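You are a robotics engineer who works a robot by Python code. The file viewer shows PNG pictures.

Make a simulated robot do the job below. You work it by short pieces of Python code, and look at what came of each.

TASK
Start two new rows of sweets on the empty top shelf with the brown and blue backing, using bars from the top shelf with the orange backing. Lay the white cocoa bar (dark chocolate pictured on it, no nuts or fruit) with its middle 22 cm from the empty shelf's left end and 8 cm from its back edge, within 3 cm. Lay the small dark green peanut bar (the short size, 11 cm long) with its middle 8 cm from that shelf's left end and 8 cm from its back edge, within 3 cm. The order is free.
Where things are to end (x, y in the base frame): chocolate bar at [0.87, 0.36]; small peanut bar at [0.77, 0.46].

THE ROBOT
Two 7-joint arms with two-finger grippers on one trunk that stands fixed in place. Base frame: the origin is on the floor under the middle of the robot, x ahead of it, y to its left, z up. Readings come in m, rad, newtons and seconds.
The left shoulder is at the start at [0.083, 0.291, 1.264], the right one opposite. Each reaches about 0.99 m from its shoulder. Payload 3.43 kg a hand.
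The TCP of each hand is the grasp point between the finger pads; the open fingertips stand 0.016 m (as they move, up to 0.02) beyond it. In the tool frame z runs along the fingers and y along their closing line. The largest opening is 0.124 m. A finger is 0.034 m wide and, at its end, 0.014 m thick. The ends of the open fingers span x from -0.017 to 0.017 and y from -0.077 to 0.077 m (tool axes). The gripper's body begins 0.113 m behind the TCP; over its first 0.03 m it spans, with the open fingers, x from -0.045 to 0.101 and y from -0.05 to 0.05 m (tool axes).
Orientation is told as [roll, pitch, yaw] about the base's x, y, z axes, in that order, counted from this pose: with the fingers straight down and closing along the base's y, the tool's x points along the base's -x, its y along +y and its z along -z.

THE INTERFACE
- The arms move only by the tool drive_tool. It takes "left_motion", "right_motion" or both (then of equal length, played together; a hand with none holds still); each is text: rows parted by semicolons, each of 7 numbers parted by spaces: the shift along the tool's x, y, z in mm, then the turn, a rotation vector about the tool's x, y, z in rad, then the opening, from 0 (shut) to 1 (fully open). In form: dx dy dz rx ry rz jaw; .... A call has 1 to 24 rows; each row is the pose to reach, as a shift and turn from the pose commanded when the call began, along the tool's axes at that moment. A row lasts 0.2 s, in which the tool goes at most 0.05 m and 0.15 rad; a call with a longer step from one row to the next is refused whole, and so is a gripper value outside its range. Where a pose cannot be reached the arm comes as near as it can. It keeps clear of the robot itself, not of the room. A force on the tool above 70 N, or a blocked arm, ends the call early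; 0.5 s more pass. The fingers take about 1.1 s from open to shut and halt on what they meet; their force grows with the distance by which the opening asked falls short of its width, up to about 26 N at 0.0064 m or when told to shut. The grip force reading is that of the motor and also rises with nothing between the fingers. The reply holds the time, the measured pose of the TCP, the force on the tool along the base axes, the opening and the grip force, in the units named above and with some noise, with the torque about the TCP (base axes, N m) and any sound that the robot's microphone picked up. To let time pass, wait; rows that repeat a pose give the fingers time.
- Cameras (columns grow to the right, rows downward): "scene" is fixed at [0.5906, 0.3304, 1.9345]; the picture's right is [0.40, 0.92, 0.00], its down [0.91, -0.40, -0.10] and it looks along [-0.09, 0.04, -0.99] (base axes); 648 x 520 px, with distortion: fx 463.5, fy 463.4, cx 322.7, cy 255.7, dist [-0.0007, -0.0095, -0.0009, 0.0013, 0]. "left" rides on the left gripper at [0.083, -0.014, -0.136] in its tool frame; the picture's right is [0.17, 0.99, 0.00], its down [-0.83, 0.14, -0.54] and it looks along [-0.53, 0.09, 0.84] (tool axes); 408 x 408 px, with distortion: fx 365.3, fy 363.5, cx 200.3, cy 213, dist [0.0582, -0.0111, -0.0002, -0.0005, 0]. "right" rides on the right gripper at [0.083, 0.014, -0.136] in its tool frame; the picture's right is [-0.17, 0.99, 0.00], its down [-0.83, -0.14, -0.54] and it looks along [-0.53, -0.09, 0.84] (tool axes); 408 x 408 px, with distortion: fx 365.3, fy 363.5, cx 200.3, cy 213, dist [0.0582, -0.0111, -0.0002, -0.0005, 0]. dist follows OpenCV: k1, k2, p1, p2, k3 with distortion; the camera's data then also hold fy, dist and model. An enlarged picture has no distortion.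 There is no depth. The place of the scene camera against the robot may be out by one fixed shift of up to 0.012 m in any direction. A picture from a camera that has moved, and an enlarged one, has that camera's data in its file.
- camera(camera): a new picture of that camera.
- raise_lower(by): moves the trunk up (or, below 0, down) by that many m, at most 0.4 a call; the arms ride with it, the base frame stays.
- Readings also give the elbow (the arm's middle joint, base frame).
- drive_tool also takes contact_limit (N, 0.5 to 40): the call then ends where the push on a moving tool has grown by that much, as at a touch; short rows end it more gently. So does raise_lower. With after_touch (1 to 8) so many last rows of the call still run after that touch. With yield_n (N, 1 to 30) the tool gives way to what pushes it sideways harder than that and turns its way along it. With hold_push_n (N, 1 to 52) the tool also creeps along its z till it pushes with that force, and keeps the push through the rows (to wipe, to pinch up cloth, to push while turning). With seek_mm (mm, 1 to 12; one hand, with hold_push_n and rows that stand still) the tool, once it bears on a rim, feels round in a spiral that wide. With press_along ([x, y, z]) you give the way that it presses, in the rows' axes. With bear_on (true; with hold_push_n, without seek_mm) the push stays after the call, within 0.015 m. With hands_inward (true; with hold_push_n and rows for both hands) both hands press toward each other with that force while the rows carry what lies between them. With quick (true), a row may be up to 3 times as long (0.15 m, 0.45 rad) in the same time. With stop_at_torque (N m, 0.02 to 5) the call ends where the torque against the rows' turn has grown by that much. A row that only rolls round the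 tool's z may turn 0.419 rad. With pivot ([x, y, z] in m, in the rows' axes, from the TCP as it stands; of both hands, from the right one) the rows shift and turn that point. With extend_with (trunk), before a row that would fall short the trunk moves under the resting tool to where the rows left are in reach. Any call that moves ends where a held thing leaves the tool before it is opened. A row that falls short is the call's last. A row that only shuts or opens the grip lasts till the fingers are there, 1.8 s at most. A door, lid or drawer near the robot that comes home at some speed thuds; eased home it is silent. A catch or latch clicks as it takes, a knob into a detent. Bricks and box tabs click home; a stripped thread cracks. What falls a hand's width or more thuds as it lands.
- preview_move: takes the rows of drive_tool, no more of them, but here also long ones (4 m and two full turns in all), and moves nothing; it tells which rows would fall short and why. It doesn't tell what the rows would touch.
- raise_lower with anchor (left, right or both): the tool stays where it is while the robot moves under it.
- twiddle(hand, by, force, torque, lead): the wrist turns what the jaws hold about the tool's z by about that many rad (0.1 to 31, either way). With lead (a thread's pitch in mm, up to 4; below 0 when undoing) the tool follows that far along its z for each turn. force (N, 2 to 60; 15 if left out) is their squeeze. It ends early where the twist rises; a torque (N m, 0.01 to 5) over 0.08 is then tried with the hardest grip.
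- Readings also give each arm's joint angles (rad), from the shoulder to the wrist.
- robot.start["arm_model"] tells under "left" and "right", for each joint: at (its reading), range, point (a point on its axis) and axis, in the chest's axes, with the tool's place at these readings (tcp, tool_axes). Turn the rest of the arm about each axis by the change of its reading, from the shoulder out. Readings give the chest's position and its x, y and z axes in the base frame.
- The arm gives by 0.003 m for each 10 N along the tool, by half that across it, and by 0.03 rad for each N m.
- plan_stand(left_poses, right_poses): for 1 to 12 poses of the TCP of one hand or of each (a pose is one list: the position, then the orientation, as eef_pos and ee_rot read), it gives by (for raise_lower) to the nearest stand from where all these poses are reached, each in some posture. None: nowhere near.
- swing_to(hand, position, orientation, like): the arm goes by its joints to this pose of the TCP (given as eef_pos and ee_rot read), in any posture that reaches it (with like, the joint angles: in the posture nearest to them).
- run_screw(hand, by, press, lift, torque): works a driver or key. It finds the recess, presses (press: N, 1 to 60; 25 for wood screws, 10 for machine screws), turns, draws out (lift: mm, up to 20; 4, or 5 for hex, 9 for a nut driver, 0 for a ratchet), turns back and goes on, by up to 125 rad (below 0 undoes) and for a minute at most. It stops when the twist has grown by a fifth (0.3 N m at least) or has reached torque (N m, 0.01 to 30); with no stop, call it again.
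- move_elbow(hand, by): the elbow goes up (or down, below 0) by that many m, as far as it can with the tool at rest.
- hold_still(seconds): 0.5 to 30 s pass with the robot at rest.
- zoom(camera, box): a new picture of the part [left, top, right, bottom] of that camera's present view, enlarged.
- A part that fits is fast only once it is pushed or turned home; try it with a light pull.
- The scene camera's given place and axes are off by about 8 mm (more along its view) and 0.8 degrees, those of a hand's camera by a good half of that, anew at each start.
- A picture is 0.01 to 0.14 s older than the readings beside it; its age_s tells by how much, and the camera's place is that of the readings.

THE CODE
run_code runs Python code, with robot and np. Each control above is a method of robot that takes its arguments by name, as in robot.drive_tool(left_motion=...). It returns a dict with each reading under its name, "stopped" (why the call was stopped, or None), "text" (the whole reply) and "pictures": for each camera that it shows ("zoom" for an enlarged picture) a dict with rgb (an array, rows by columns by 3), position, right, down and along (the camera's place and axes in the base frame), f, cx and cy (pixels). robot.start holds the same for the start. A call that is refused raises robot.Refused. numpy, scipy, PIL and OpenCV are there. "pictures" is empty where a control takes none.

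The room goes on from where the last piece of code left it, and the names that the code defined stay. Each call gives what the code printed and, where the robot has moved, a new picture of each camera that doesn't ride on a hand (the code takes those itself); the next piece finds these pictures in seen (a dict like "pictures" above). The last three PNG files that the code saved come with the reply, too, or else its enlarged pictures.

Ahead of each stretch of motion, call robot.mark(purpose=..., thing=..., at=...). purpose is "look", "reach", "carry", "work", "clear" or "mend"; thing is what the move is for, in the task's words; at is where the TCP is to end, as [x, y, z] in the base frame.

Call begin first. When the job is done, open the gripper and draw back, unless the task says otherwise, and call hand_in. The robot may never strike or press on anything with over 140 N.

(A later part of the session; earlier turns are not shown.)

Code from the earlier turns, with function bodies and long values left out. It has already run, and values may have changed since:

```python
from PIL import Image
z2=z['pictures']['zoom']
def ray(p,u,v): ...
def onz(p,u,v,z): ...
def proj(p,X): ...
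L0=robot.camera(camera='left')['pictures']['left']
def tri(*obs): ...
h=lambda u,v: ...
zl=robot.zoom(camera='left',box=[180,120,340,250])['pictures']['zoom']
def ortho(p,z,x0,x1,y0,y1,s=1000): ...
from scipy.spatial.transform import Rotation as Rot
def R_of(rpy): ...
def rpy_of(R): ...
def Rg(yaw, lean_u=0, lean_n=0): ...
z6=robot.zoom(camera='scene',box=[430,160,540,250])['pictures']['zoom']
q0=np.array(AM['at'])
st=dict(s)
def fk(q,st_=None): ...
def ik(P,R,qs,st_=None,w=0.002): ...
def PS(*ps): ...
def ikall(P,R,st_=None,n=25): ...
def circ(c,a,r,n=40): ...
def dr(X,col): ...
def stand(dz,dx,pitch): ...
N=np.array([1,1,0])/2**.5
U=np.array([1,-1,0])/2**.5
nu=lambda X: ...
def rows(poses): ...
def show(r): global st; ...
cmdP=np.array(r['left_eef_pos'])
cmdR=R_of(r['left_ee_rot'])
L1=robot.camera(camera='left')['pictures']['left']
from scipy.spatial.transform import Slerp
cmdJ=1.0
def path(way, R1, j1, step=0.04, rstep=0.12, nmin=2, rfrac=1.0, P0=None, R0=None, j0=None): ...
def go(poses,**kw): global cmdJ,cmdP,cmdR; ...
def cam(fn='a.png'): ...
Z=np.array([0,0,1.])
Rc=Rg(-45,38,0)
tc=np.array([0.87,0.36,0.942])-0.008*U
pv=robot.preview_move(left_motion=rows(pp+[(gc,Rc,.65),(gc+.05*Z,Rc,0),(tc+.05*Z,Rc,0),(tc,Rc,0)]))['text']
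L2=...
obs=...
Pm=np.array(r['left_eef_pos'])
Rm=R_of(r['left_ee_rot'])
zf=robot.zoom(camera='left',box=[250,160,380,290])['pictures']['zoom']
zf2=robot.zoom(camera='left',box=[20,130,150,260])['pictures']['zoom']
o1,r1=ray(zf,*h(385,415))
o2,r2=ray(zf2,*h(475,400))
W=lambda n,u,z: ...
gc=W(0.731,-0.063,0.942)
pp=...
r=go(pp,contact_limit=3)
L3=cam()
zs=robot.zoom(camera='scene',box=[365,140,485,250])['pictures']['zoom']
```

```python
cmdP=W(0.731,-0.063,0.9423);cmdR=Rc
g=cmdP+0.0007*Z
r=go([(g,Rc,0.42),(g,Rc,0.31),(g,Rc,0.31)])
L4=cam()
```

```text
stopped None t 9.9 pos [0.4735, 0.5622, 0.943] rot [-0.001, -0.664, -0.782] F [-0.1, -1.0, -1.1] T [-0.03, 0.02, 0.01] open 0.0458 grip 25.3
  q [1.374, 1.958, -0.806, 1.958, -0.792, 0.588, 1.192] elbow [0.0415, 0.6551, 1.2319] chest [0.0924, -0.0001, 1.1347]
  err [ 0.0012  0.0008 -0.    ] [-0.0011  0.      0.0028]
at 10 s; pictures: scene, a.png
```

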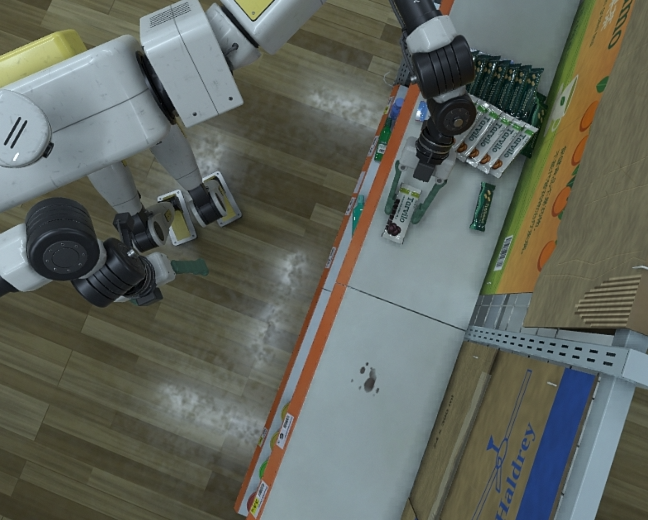

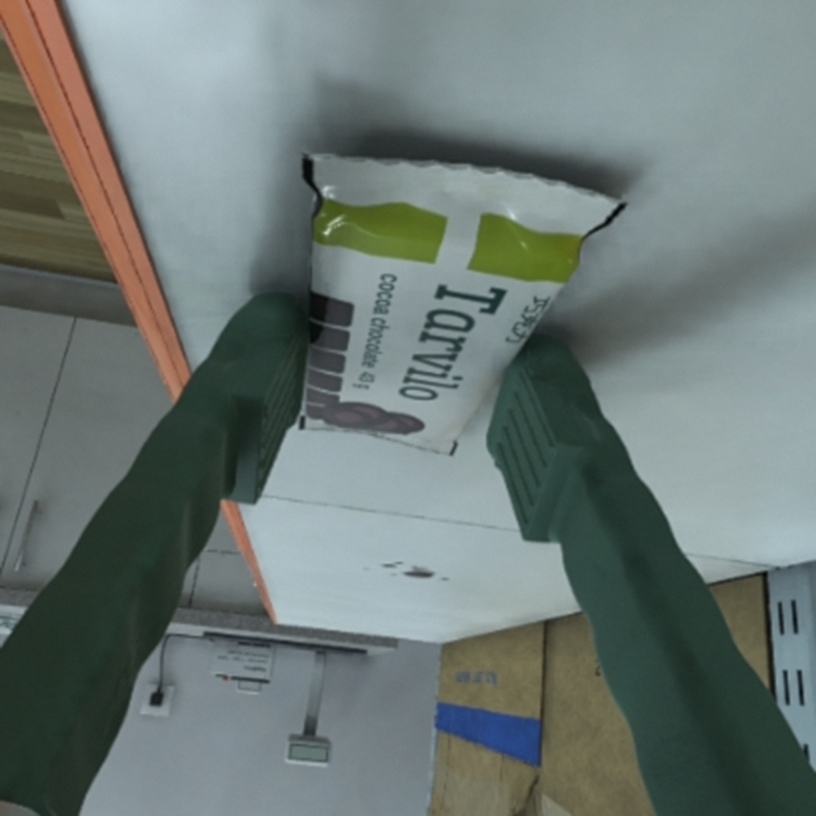

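```python
tc=W(0.869,0.351,0.943)
pp=path([g+0.11*Z,tc+0.08*Z-0.03*U,tc+0.014*Z],Rc,0.31,step=0.034)
pp=[(g+0.006*Z,Rc,0.31)]+pp
pv=robot.preview_move(left_motion=rows(pp+[(tc-0.003*Z,Rc,0.31)]))['text'];print(len(pp),pv,tc)
if pv.startswith('every'):
    robot.mark(purpose='carry',thing='white cocoa bar',at=[float(x) for x in tc])
    r=go(pp);L5=cam()
    zs=robot.zoom(camera='scene',box=[320,270,520,470])['pictures']['zoom'];Image.fromarray(zs['rgb']).save('b.png')
```

```text
19 every row is in reach [0.8627 0.3663 0.943 ]
stopped stopped in row 14 (left hand): the held thing left the tool; the commanded pose is now the measured one t 13.2 pos [0.7592, 0.4238, 1.0076] rot [-0.006, -0.662, -0.785] F [-0.1, -0.1, -0.2] T [0.01, 0.01, 0.01] open 0.0378 grip 0.1
  q [-0.127, 2.316, 0.539, 1.407, -0.468, 0.674, 1.663] elbow [0.3203, 0.5609, 1.2995] chest [0.0931, -0.0004, 1.1344]
t: 13.2
left_eef_pos: [0.7592, 0.4238, 1.0076]
left_ee_rot: [-0.006, -0.662, -0.785]
left_ft_force: [-0.1, -0.1, -0.2]
left_wrist_torque: [0.01, 0.01, 0.01]
left_opening: 0.0378
left_finger_force: 0.1
left_joint angles: [-0.127, 2.316, 0.539, 1.407, -0.468, 0.674, 1.663]
left_elbow: [0.3203, 0.5609, 1.2995]
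right_eef_pos: [0.4291, 0.0673, 1.0445]
right_ee_rot: [-0.004, -0.001, -0.001]
right_ft_force: [-0.1, -0.7, 0.1]
right_wrist_torque: [0.04, 0.01, 0.03]
right_opening: 0.1239
right_finger_force: 0.1
right_joint angles: [2.889, -0.105, -1.531, 1.663, -1.463, 0.66, -2.896]
right_elbow: [0.4057, -0.2169, 1.3593]
left joints allow a turn about the tool's z of: [5.061, -1.571]
trunk travel left (down, up): [-0.271, 0.32]
chest position: [0.0931, -0.0004, 1.1344]
chest axes: [[0.7984, 0.0002, -0.6021], [-0.0001, 1.0, 0.0002], [0.6021, -0.0001, 0.7984]]
stopped in row 14 (left hand): the held thing left the tool; the commanded pose is now the measured one
  err [-0.1035  0.0575  0.0506] [-0.0025  0.0042 -0.0033]
at 13 s; pictures: scene, a.png, b.png
```

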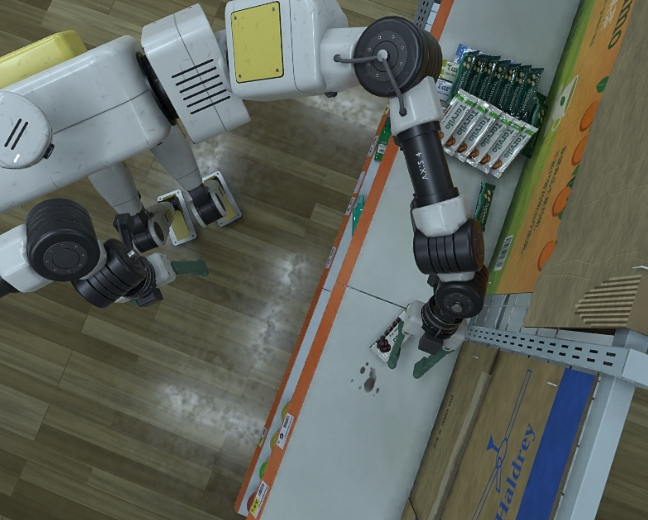

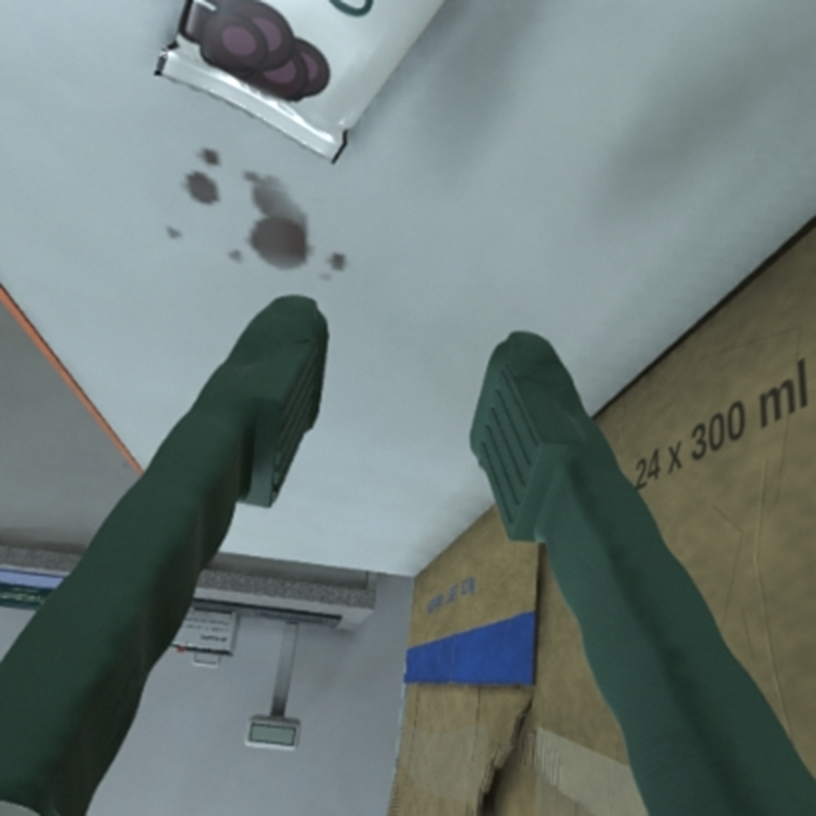

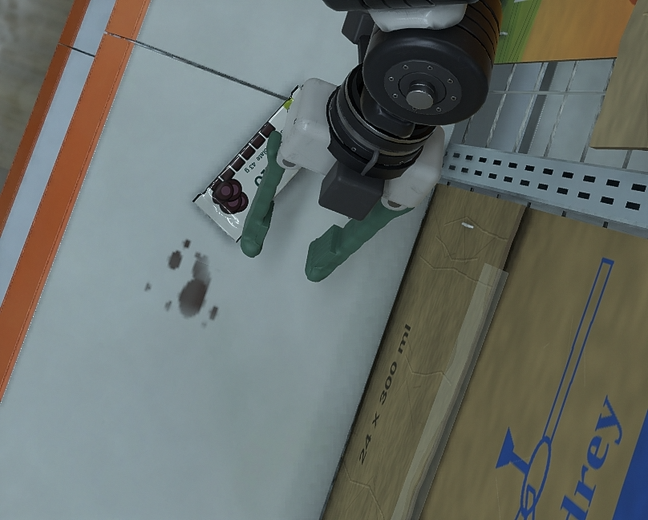

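```python
for a,b,c in[((432,98),(434,263),(541,333)),((463,105),(468,267),(552,353)),((358,152),(355,303),(442,333))]:
    X,e=tri((L2,*h(*a)),(L3,*h(*b)),(zl,*h(*c)));print('top',nu(X),e)
def tool_on_y(p,u,v,y):
    o,d=ray(p,u,v);o=Rm.T@(o-Pm);d=Rm.T@d;return o+d*(y-o[1])/d[1]
for nm,a in dict(near_px=(385,415),near_mx=(270,710),far_px=(320,178),far_mx=(215,430),rib1=(300,195),rib5=(222,412),tip1=(295,118),tip2=(265,165),tip3=(187,400)).items():
    print(nm,tool_on_y(zf,*h(*a),0.0385),tool_on_y(zf,*h(*a),0.040))
zs=robot.zoom(camera='scene',box=[350,290,460,380])['pictures']['zoom'];Image.fromarray(zs['rgb']).resize((1296,1040),Image.LANCZOS).save('b.png')
zb=robot.zoom(camera='left',box=[60,0,230,170])['pictures']['zoom'];Image.fromarray(zb['rgb']).resize((816,816),Image.LANCZOS).save('a.png')
zr=robot.zoom(camera='left',box=[100,120,300,320])['pictures']['zoom'];Image.fromarray((255*(zr['rgb']/255.)**.6).astype(np.uint8)).resize((816,816),Image.LANCZOS).save('c.png')
```

```text
top [ 0.73   -0.103   0.9298] [0.0006, 0.0002, 0.0008]
top [ 0.7361 -0.1025  0.9294] [0.0005, 0.0003, 0.0008]
top [ 0.7173 -0.0842  0.9295] [0.0006, 0.0003, 0.0004]
near_px [ 0.0096  0.0385 -0.0206] [ 0.0076  0.04   -0.0175]
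near_mx [-0.0142  0.0385 -0.0211] [-0.0168  0.04   -0.0179]
far_px [0.0136 0.0385 0.002 ] [0.0118 0.04   0.0058]
far_mx [-0.0096  0.0385  0.0047] [-0.012   0.04    0.0086]
rib1 [0.0109 0.0385 0.0044] [0.009  0.04   0.0082]
rib5 [-0.0078  0.0385  0.0046] [-0.0103  0.04    0.0084]
tip1 [0.014  0.0385 0.0102] [0.0122 0.04   0.0142]
tip2 [0.0087 0.0385 0.0129] [0.0067 0.04   0.0169]
tip3 [-0.0121  0.0385  0.0123] [-0.0146  0.04    0.0164]
at 13 s; pictures: b.png, a.png, c.png
```

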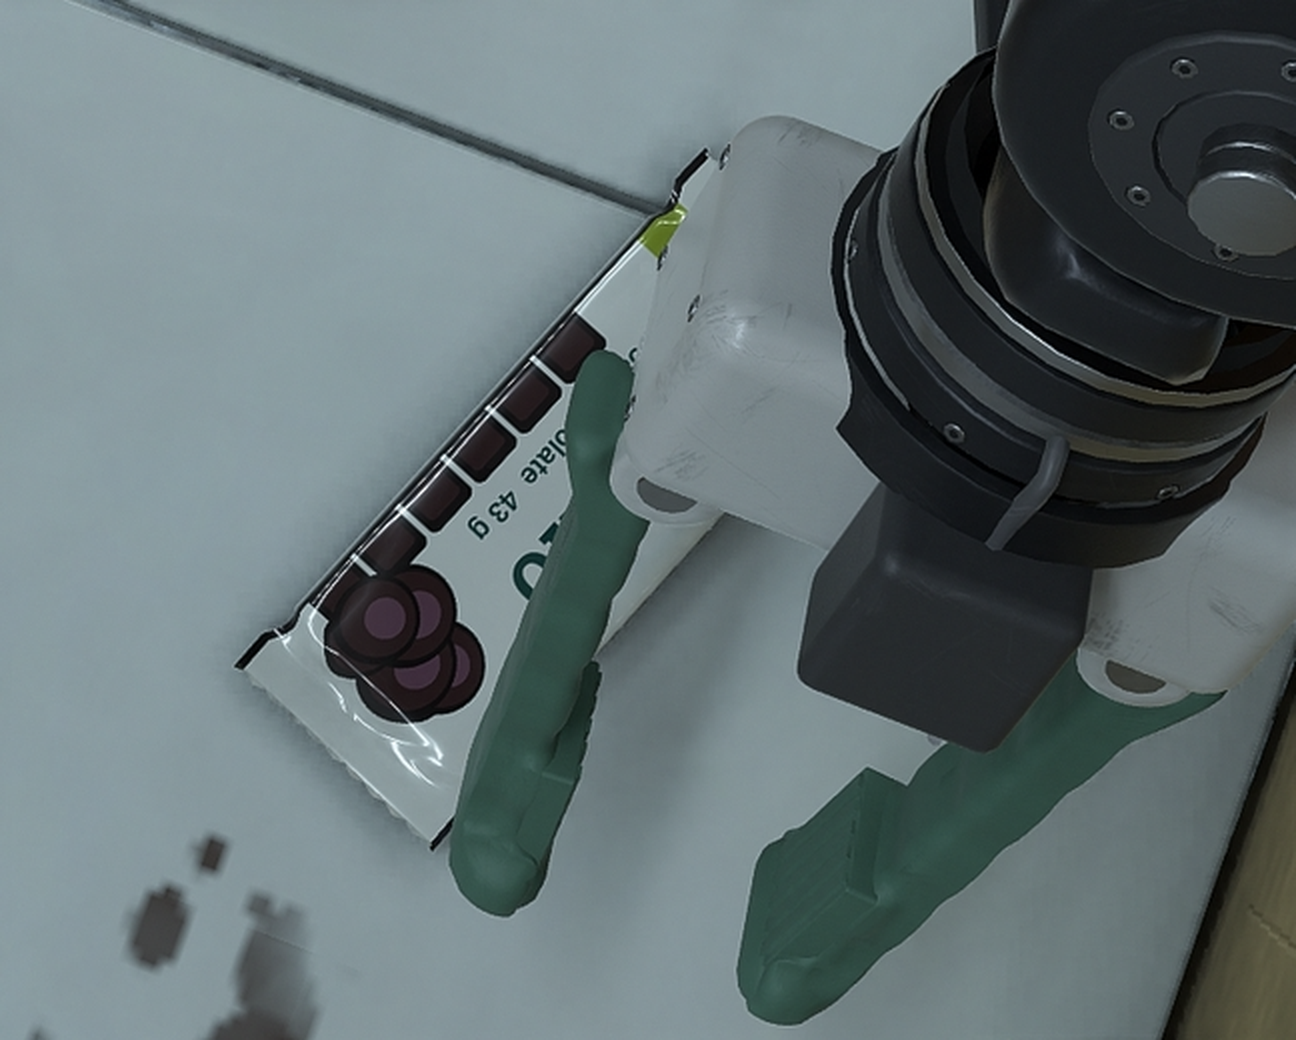

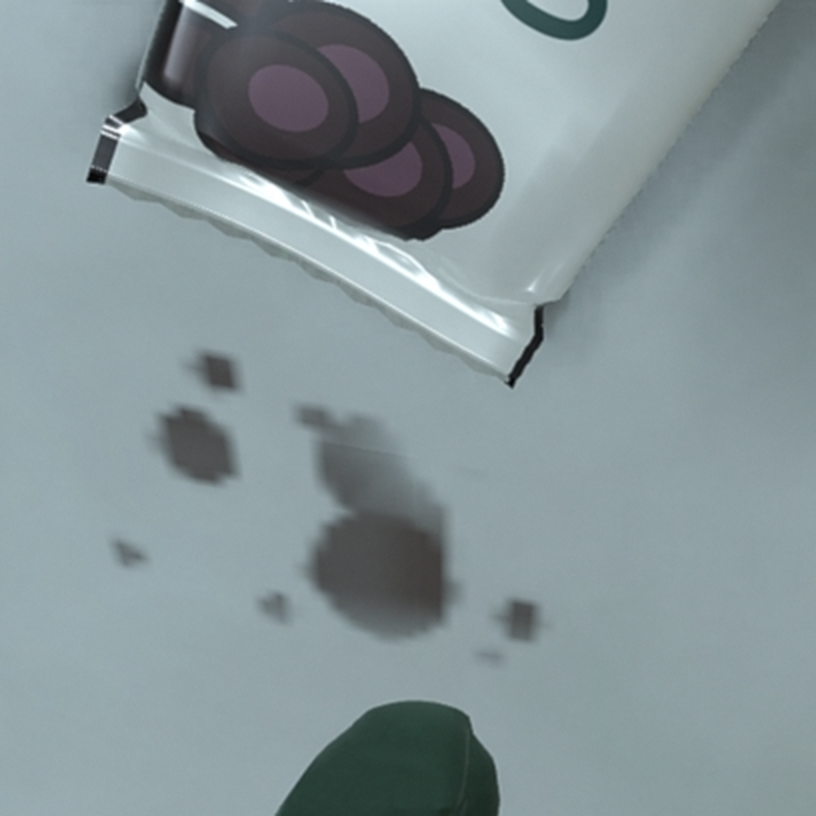

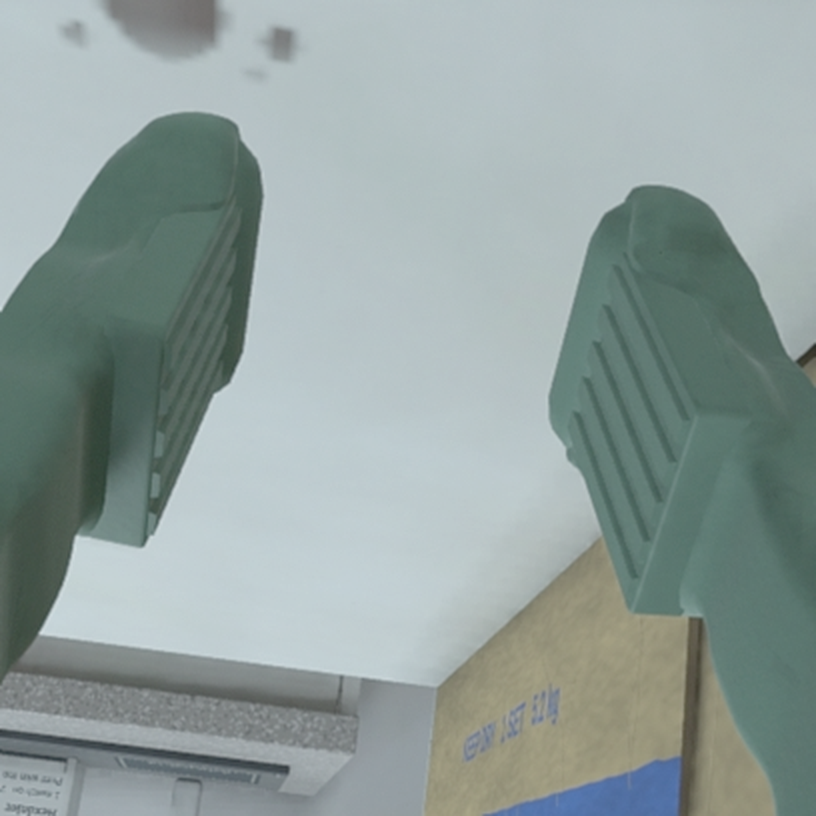

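```python
A=onz(zb,*h(88,182),0.9255);B=onz(zb,*h(510,387),0.9255)
As,Bs,Cs=[onz(zs,*h(*a),0.9255) for a in[(236,666),(433,850),(706,149)]]
print(A,B,np.linalg.norm(A-B),As-A,Bs-B,np.linalg.norm(As-Cs))
d=(As-Cs)/np.linalg.norm(As-Cs);hd=np.degrees(np.arctan2(d[1],d[0]))
d0=onz(z2,70,374,.9255)-onz(z2,156,139,.9255);hd0=np.degrees(np.arctan2(d0[1],d0[0]))
print(hd,hd0,np.degrees(np.arctan2((B-A)[1],(B-A)[0]))-90)
hd=hd-(hd0+45);d=np.array([np.cos(np.radians(hd)),np.sin(np.radians(hd)),0])
mid=(A+B)/2-0.0645*d;print(mid,nu(mid),hd)
Rc2=Rg(hd,38,0);g2=mid-0.002*d;g2[2]=0.9415
q,e=ik(g2,Rc2,np.array(st['left_joint angles']));_,_,pt,ax=fk(q);print(q,e,nu(pt[4]),nu(pt[5]))
pp=path([g2+0.06*Z,g2+0.026*Z],Rc2,0.58,step=0.025,rstep=0.1,rfrac=0.85)
pv=robot.preview_move(left_motion=rows(pp+[(g2,Rc2,.5),(tc+0.01*Z,Rc,.3),(tc-0.003*Z,Rc,.3)]))['text'];print(len(pp),pv)
if pv.startswith('every'):
    robot.mark(purpose='mend',thing='white cocoa bar',at=[float(x) for x in g2])
    r=go(pp);L6=cam()
```

```text
[0.7129 0.3722 0.9255] [0.7593 0.3895 0.9255] 0.04947160101614324 [0.0042 0.0121 0.    ] [0.003  0.0146 0.    ] 0.13069100685223797
-66.4468845575965 -44.00515143316694 -69.52264244330993
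[0.7114 0.4404 0.9255] [0.8144 0.1916 0.9255] -67.44173312442956
[-0.2125  2.2892  0.4138  1.3439 -0.3223  0.9245  1.3021] 1.0774440832766818e-05 [0.8218 0.0116 1.183 ] [0.8727 0.0503 1.1345]
6 every row is in reach
stopped None t 14.8 pos [0.7097, 0.4428, 0.9667] rot [0.004, -0.668, -1.183] F [-0.8, 0.7, 0.1] T [-0.02, 0.02, 0.01] open 0.0717 grip 0.2
  q [-0.169, 2.293, 0.422, 1.339, -0.367, 0.951, 1.295] elbow [0.3197, 0.5714, 1.2832] chest [0.0924, -0.0002, 1.1339]
  err [-0.0009  0.0005 -0.0008] [-0.0032 -0.0047 -0.0034]
at 15 s; pictures: scene, a.png
```

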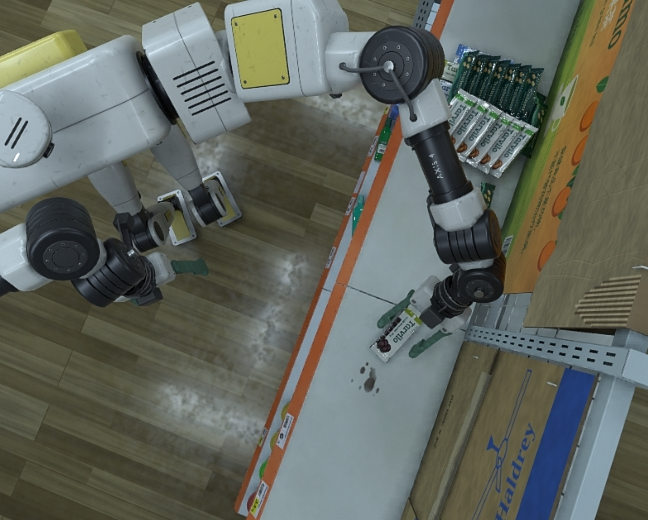

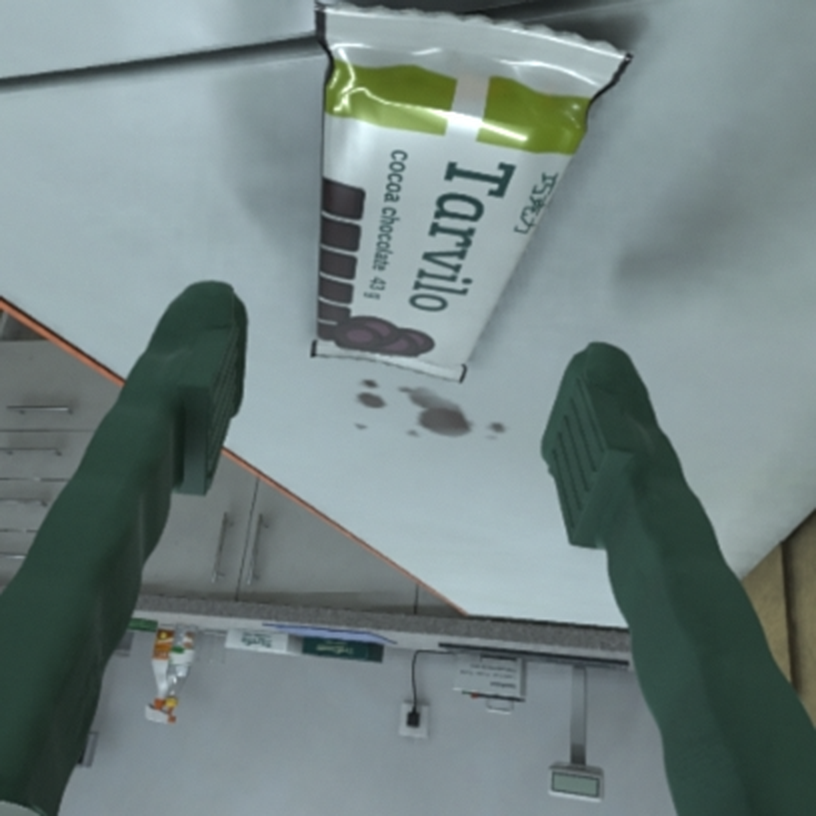

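```python
cs=[onz(L6,*h(*a),0.9255) for a in[(312,357),(462,381),(316,2),(633,57)]]
print(cs,np.mean(cs,0),np.linalg.norm(cs[0]-cs[2]))
dd=cs[0]+cs[1]-cs[2]-cs[3];print(np.degrees(np.arctan2(dd[1],dd[0])))
c4=[onz(L4,*h(*a),0.9255) for a in[(300,429),(453,455),(303,154),(627,204)]]
print(nu(np.mean(c4,0)),nu(np.array([0.4735,0.5622,.943])))
print(tri((L6,*h(312,357)),(zb,*h(88,182))),tri((L6,*h(462,381)),(zb,*h(510,387))))
m=np.mean(cs,0);yv=Rc2[:,1]
g2=g2+yv*float(np.clip((m-g2)@yv,-0.004,0.004));print(g2)
at=lambda P,z:np.array([P[0],P[1],z])
pp=[(at(g2,0.957),Rc2,0.53),(at(g2,0.949),Rc2,0.48)]+[(at(g2,z),Rc2,0.48) for z in(0.946,0.944,0.942,0.940,0.938,0.936)]
r=go(pp,contact_limit=4);L7=cam()
```

```text
[array([0.7129, 0.3723, 0.9255]), array([0.7587, 0.3893, 0.9255]), array([0.6624, 0.4905, 0.9255]), array([0.7072, 0.51  , 0.9255])] [0.7103 0.4405 0.9255] 0.12857143710565516
-66.8925473946064
[ 0.7329 -0.0535  0.9255] [ 0.7324 -0.0627  0.943 ]
(array([0.7129, 0.3722, 0.9255]), [0.0, 0.0]) (array([0.7587, 0.3898, 0.9258]), [0.0003, 0.0003])
[0.7097 0.4419 0.9415]
stopped stopped in row 7 (left hand): the force on the tool changed by as much as was asked; the commanded pose now lies on the row's line, as far along as the tool got t 17.0 pos [0.709, 0.4418, 0.9427] rot [0.0, -0.661, -1.179] F [0.4, 0.5, 0.2] T [0.0, 0.03, -0.01] open 0.0597 grip 0.0
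  q [-0.209, 2.285, 0.428, 1.344, -0.349, 0.925, 1.288] elbow [0.3225, 0.5721, 1.2692] chest [0.0924, -0.0005, 1.1339]
t: 17.0
left_eef_pos: [0.709, 0.4418, 0.9427]
left_ee_rot: [0.0, -0.661, -1.179]
left_ft_force: [0.4, 0.5, 0.2]
left_wrist_torque: [0.0, 0.03, -0.01]
left_opening: 0.0597
left_finger_force: 0.0
left_joint angles: [-0.209, 2.285, 0.428, 1.344, -0.349, 0.925, 1.288]
left_elbow: [0.3225, 0.5721, 1.2692]
right_eef_pos: [0.4286, 0.0675, 1.0447]
right_ee_rot: [-0.004, -0.001, -0.001]
right_ft_force: [-0.4, -0.8, 0.0]
right_wrist_torque: [0.0, 0.0, 0.03]
right_opening: 0.1239
right_finger_force: 0.1
right_joint angles: [2.889, -0.103, -1.529, 1.663, -1.463, 0.66, -2.896]
right_elbow: [0.4057, -0.2169, 1.3593]
left joints allow a turn about the tool's z of: [4.887, -2.269]
trunk travel left (down, up): [-0.271, 0.32]
chest position: [0.0924, -0.0005, 1.1339]
chest axes: [[0.7989, 0.0, -0.6015], [0.0, 1.0, 0.0001], [0.6015, 0.0, 0.7989]]
stopped in row 7 (left hand): the force on the tool changed by as much as was asked; the commanded pose now lies on the row's line, as far along as the tool got
  err [-0.0007 -0.0001  0.0067] [ 0.0021  0.0009 -0.0019]
at 17 s; pictures: scene, a.png
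```

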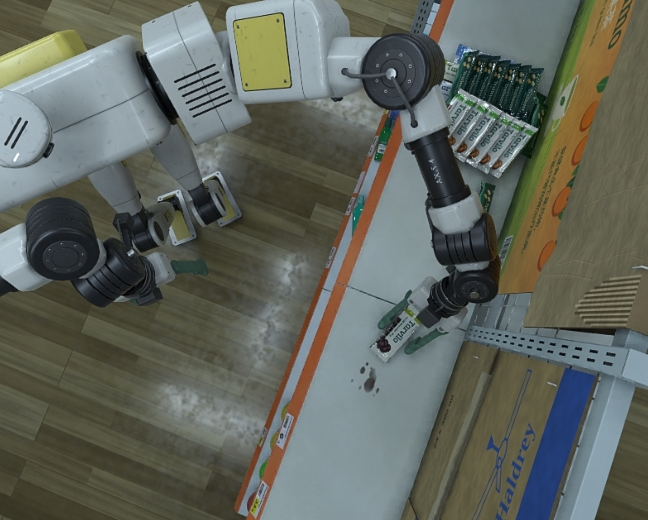

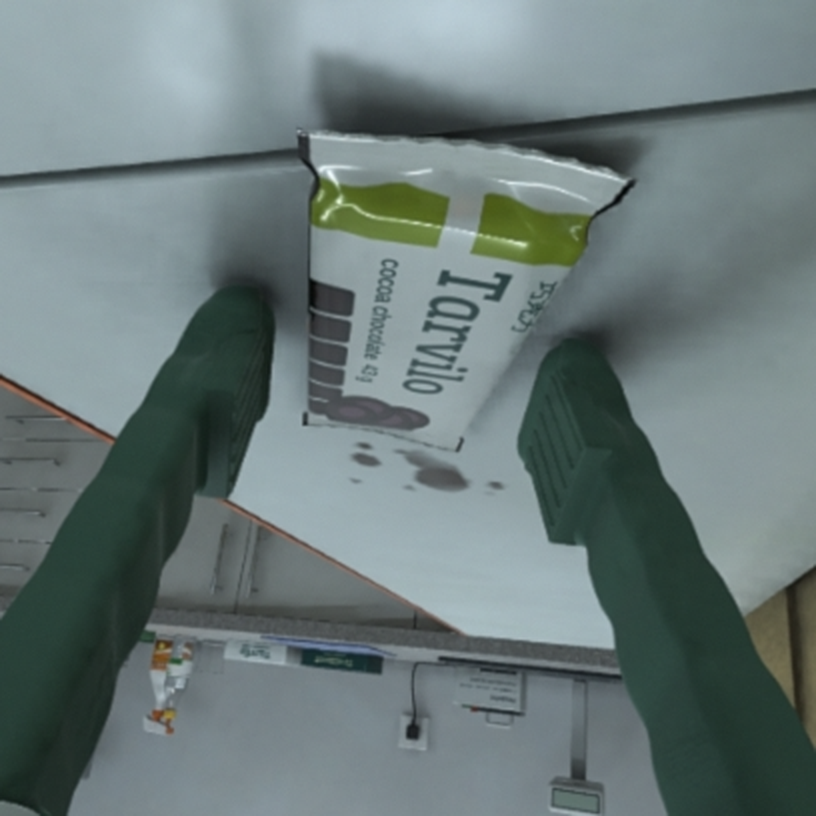

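```python
cmdP=at(g2,0.9427);cmdR=Rc2
g=at(g2,0.9412)
r=go([(g,Rc2,0.42),(g,Rc2,0.35),(g,Rc2,0.35)])
L8=cam()
zr=robot.zoom(camera='left',box=[100,60,330,290])['pictures']['zoom'];Image.fromarray((255*(zr['rgb']/255.)**.6).astype(np.uint8)).resize((816,816),Image.LANCZOS).save('c.png')
```

```text
stopped None t 18.2 pos [0.7093, 0.4415, 0.9424] rot [0.002, -0.664, -1.181] F [-0.6, 0.7, 3.3] T [0.01, 0.02, -0.01] open 0.0459 grip 6.9
  q [-0.215, 2.286, 0.429, 1.34, -0.347, 0.929, 1.286] elbow [0.328, 0.5716, 1.2729] chest [0.0921, -0.0006, 1.1339]
  err [-0.0004 -0.0004  0.0012] [-0.0001 -0.0018 -0.0027]
at 18 s; pictures: scene, a.png, c.png
```

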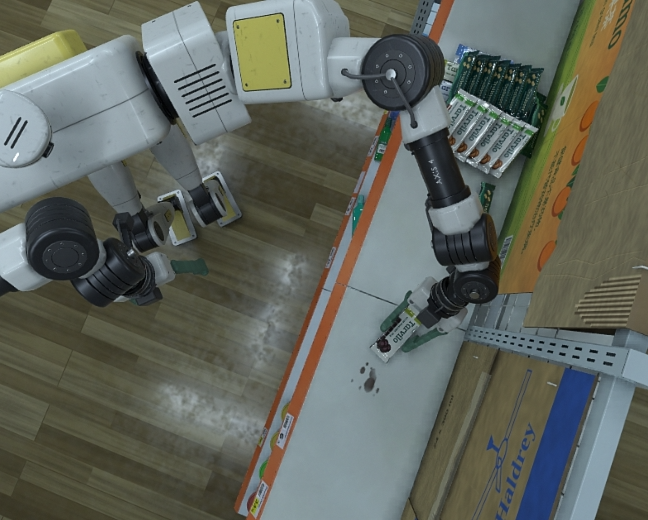

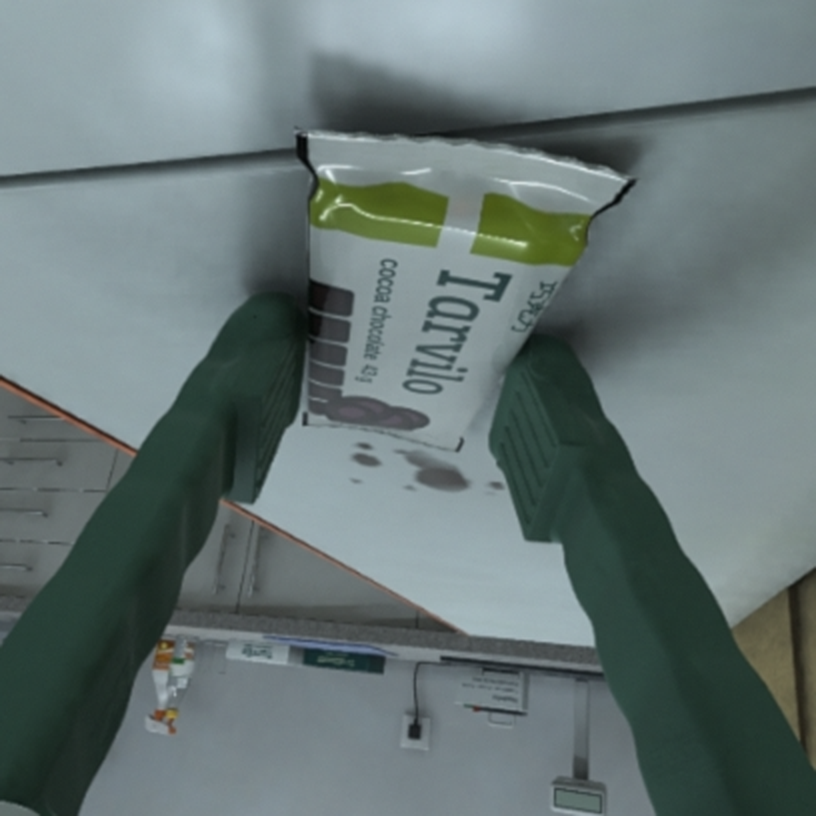

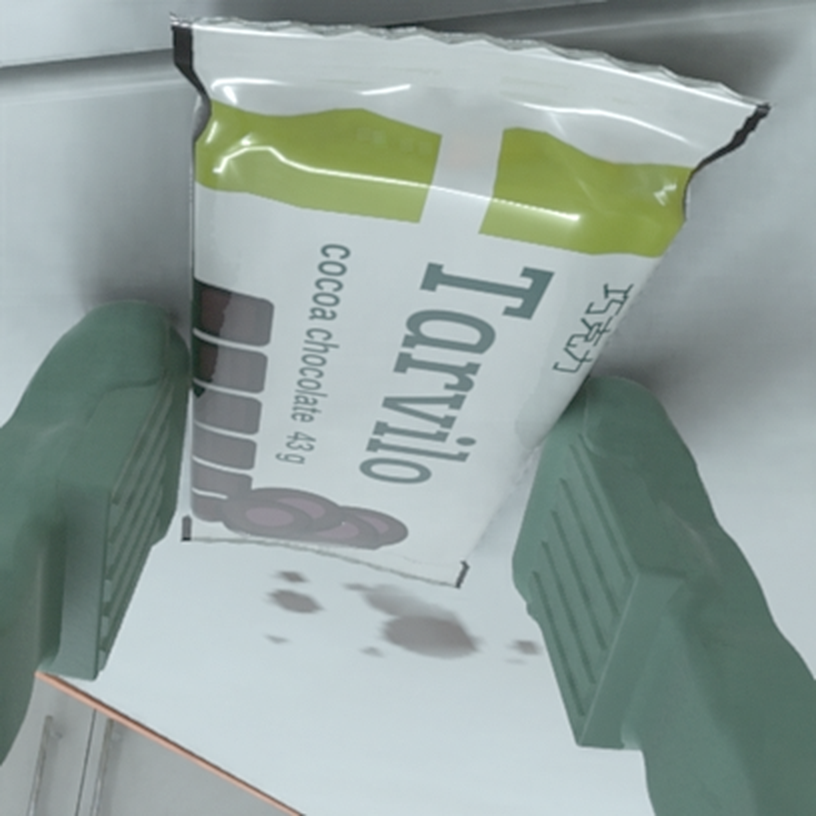

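```python
tc=W(0.869,0.353,0.9428)
pp=[(at(g2,0.947),Rc2,0.35)]
pp+=path([at(g2,0.962)+0.01*U,at(tc,0.96)-0.01*U,at(tc,0.9475)],Rc,0.35,step=0.03,P0=pp[0][0],rfrac=0.8)
pv=robot.preview_move(left_motion=rows(pp+[(tc-0.002*Z,Rc,0.35)]))['text'];print(len(pp),pv,tc)
if pv.startswith('every'):
    robot.mark(purpose='carry',thing='white cocoa bar',at=[float(x) for x in tc])
    r=go(pp);L9=cam()
    zs=robot.zoom(camera='scene',box=[320,290,520,490])['pictures']['zoom'];Image.fromarray(zs['rgb']).save('b.png')
```

```text
9 every row is in reach [0.8641 0.3649 0.9428]
stopped None t 20.5 pos [0.8614, 0.3638, 0.9474] rot [-0.003, -0.666, -0.784] F [-0.3, 0.0, -0.8] T [0.04, 0.02, -0.03] open 0.0459 grip 6.5
  q [-0.483, 2.552, 0.693, 1.028, -0.363, 0.714, 1.726] elbow [0.4204, 0.4889, 1.2416] chest [0.0926, -0.0005, 1.1339]
  err [-0.0027 -0.0011 -0.0001] [-0.0036 -0.0003 -0.0005]
at 20 s; pictures: scene, a.png, b.png
```

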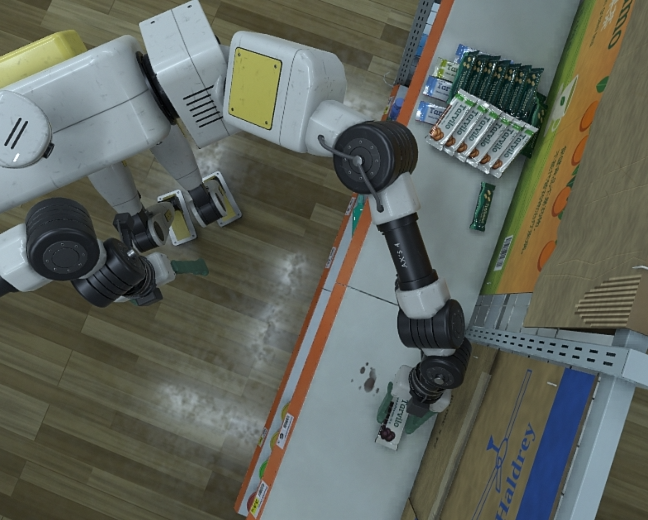

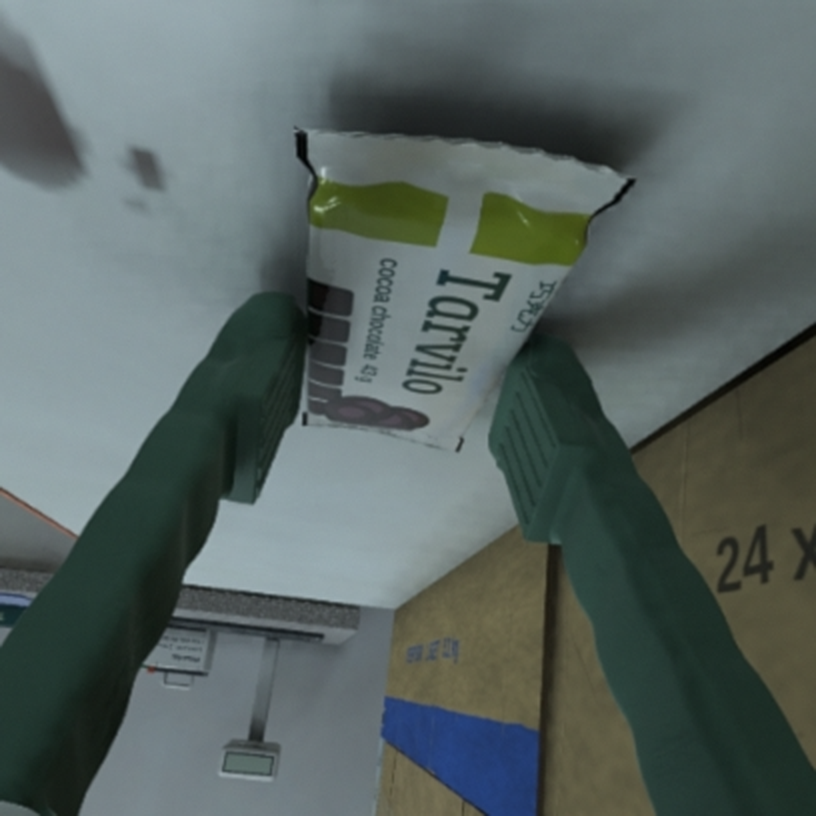

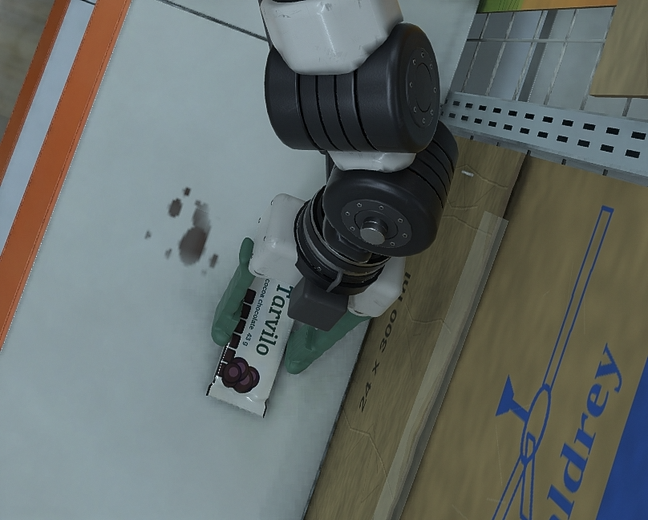

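```python
tc=W(0.870,0.353,0.9424)
r=go([(at(tc,0.9445),Rc,0.35),(tc,Rc,0.35)])
robot.mark(purpose='clear',thing='white cocoa bar',at=[float(x) for x in tc+0.03*Z-0.012*U])
r=go([(tc,Rc,0.44),(tc+0.001*Z,Rc,0.52),(tc+0.01*Z-0.002*U,Rc,0.55),(tc+0.03*Z-0.012*U,Rc,0.55)])
L10=cam()
pc=[onz(z6,*a,0.927) for a in[(304,124),(387,149),(234,394),(322,416)]]
print([nu(x) for x in pc],nu(np.mean(pc,0)))
print(nu(onz(L0,*h(797,437),0.927)),nu(onz(L0,*h(647,518),0.927)))
dd=pc[2]+pc[3]-pc[0]-pc[1];print('len',np.linalg.norm(dd)/2,np.degrees(np.arctan2(dd[1],dd[0]))-1)
print('wall',nu(onz(z6,556,0,0.92)),nu(onz(z6,380,519,0.92)))
qn=np.array(st['left_joint angles'])
for lu in(0,5,10,15,20):
    Rp=Rg(-40,lu,3);Rq=Rg(-45,lu,3);gp=W(0.886,-0.14,0.94);tp=W(0.87,0.216,0.94)
    pv=robot.preview_move(left_motion=rows([(W(0.85,0.1,1.0),Rg(-43,(38+lu)/2,1.5),.5),(gp+.05*Z,Rp,.5),(gp,Rp,.5),(W(0.86,0.04,0.97),Rp,.5),(tp+.015*Z,Rq,.5),(tp,Rq,.5)]))['text']
    q,e=ik(gp,Rp,q0);_,_,pt,ax=fk(q);q2,e2=ik(tp,Rq,qn)
    print(lu,pv,'\n  ',q.round(2),round(e,4),nu(pt[4]),nu(pt[5]),nu(ax[5]),q2.round(2),round(e2,4))
```

```text
stopped None t 21.2 pos [0.8646, 0.3651, 0.9437] rot [0.0, -0.669, -0.783] F [0.1, -0.2, -0.8] T [0.02, -0.02, -0.01] open 0.0459 grip 6.5
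  q [-0.494, 2.553, 0.695, 1.019, -0.356, 0.712, 1.724] elbow [0.4196, 0.4871, 1.235] chest [0.0924, -0.0004, 1.1339]
  err [-0.0002 -0.0005  0.0013] [-0.0041 -0.0041  0.0024]
stopped None t 23.0 pos [0.8559, 0.3747, 0.9727] rot [-0.001, -0.66, -0.78] F [0.0, 0.1, -1.1] T [-0.03, 0.01, 0.0] open 0.0684 grip 0.0
  q [-0.429, 2.543, 0.675, 1.033, -0.394, 0.75, 1.719] elbow [0.4099, 0.4876, 1.257] chest [0.0929, -0.0004, 1.1338]
  err [-0.0004  0.0006  0.0003] [0.0017 0.0028 0.0048]
[array([ 0.8802, -0.1959,  0.927 ]), array([ 0.9132, -0.1983,  0.927 ]), array([ 0.8906, -0.087 ,  0.927 ]), array([ 0.9246, -0.0914,  0.927 ])] [ 0.9022 -0.1432  0.927 ]
[ 0.8759 -0.1858  0.927 ] [ 0.8831 -0.0794  0.927 ]
len 0.10842273822478084 -40.214871001522695
wall [ 0.9565 -0.281   0.92  ] [ 0.9604 -0.064   0.92  ]
0 left hand would fall short: row 5, 6 (row 5: joint 2, 5 at its end (1 is at the shoulder); short by 0.084 m and 0.035 rad; another posture of the arm reaches the last pose; with extend_with the robot looks for a place from which the rows are in reach) 
   [ 0.16  2.38 -0.23  1.4  -0.76  0.77  1.19] 0.0 [ 0.8201 -0.1135  1.2393] [ 0.8731 -0.1389  1.1846] [-0.4478 -0.8939 -0.0193] [-0.53  2.54  1.1   0.98 -1.44  0.34  1.13] 0.0386
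5 left hand would fall short: row 5, 6 (row 5: joint 2, 5 at its end (1 is at the shoulder); short by 0.044 m and 0.017 rad; another posture of the arm reaches the last pose; with extend_with the robot looks for a place from which the rows are in reach) 
   [ 0.22  2.32 -0.24  1.41 -0.74  0.77  1.18] 0.0 [ 0.8184 -0.1391  1.2402] [ 0.8713 -0.1602  1.1836] [-0.4589 -0.8827 -0.1005] [-0.55  2.54  1.15  0.92 -1.44  0.36  1.08] 0.0222
10 left hand would fall short: row 5, 6 (row 5: joint 2, 5 at its end (1 is at the shoulder); short by 0.012 m and 0.0 rad; another posture of the arm reaches the last pose; with extend_with the robot looks for a place from which the rows are in reach) 
   [ 0.29  2.26 -0.26  1.41 -0.72  0.77  1.16] 0.0 [ 0.8165 -0.1644  1.2387] [ 0.8696 -0.1813  1.1808] [-0.4704 -0.8639 -0.1798] [-0.57  2.54  1.19  0.85 -1.44  0.38  1.03] 0.0067
15 every row is in reach 
   [ 0.36  2.2  -0.28  1.42 -0.7   0.78  1.14] 0.0 [ 0.8147 -0.1893  1.2348] [ 0.868  -0.2021  1.1762] [-0.4817 -0.8379 -0.2565] [-0.37  2.54  0.69  1.08 -0.98  0.68  1.34] 0.0001
20 every row is in reach 
   [ 0.43  2.14 -0.31  1.42 -0.67  0.79  1.12] 0.0 [ 0.8127 -0.2136  1.2287] [ 0.8666 -0.2224  1.1698] [-0.492  -0.8055 -0.3301] [-0.25  2.53  0.42  1.22 -0.58  0.73  1.59] 0.0
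at 23 s; pictures: scene, a.png
```

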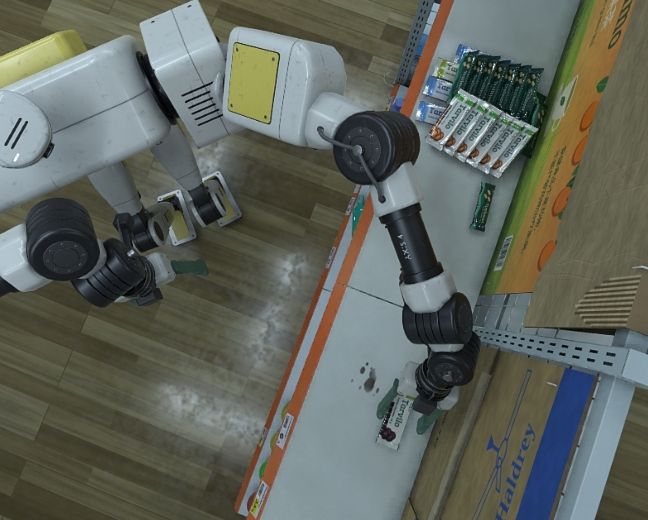

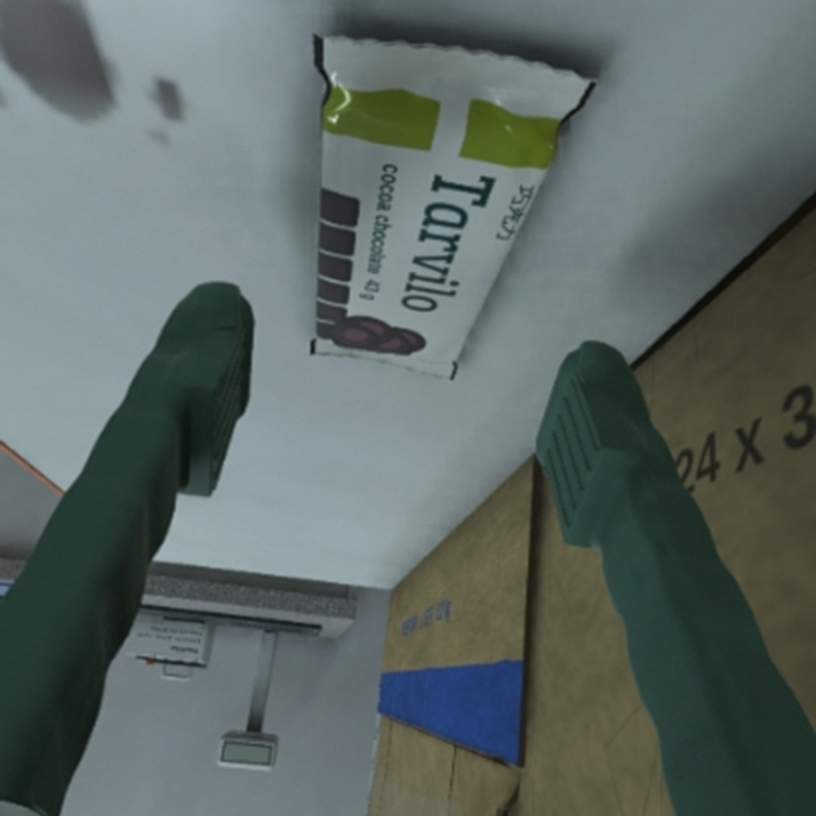

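```python
cs=[onz(L10,*h(*a),0.9255) for a in[(311,355),(453,379),(313,34),(596,81)]];print('cocoa',np.mean(cs,0),nu(np.mean(cs,0)))
Rp=Rg(-40,17,3);gp=W(0.888,-0.134,0.943)
pp=path([W(0.84,0.24,1.0),W(0.82,0.05,1.01),W(0.86,-0.11,1.02),W(0.884,-0.134,0.975)],Rp,0.5,step=0.042)
pv=robot.preview_move(left_motion=rows(pp+[(gp,Rp,0.5)]))['text'];print(len(pp),pv,gp)
if pv.startswith('every'):
    robot.mark(purpose='reach',thing='small dark green peanut bar',at=[float(x) for x in gp])
    r=go(pp);L11=cam()
    _,_,pt,ax=fk(np.array(r['left_joint angles']));print(nu(pt[4]),nu(pt[5]),nu(ax[5]))
    zs=robot.zoom(camera='scene',box=[400,90,600,260])['pictures']['zoom'];Image.fromarray(zs['rgb']).save('b.png')
```

```text
cocoa [0.8661 0.3625 0.9255] [0.8688 0.3561 0.9255]
15 every row is in reach [0.5332 0.7227 0.943 ]
stopped None t 26.5 pos [0.5311, 0.7204, 0.9737] rot [0.053, -0.299, -0.714] F [0.1, 0.3, -0.3] T [0.03, 0.05, 0.02] open 0.0621 grip 0.1
  q [0.401, 2.161, -0.159, 1.363, -0.902, 0.792, 1.025] elbow [0.1919, 0.6161, 1.319] chest [0.0926, -0.0003, 1.1338]
  err [ 0.0008  0.0006 -0.0013] [-0.003  -0.001  -0.0004]
[ 0.8164 -0.1871  1.269 ] [ 0.8671 -0.2035  1.209 ] [-0.5746 -0.7706 -0.2755]
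at 26 s; pictures: scene, a.png, b.png
```

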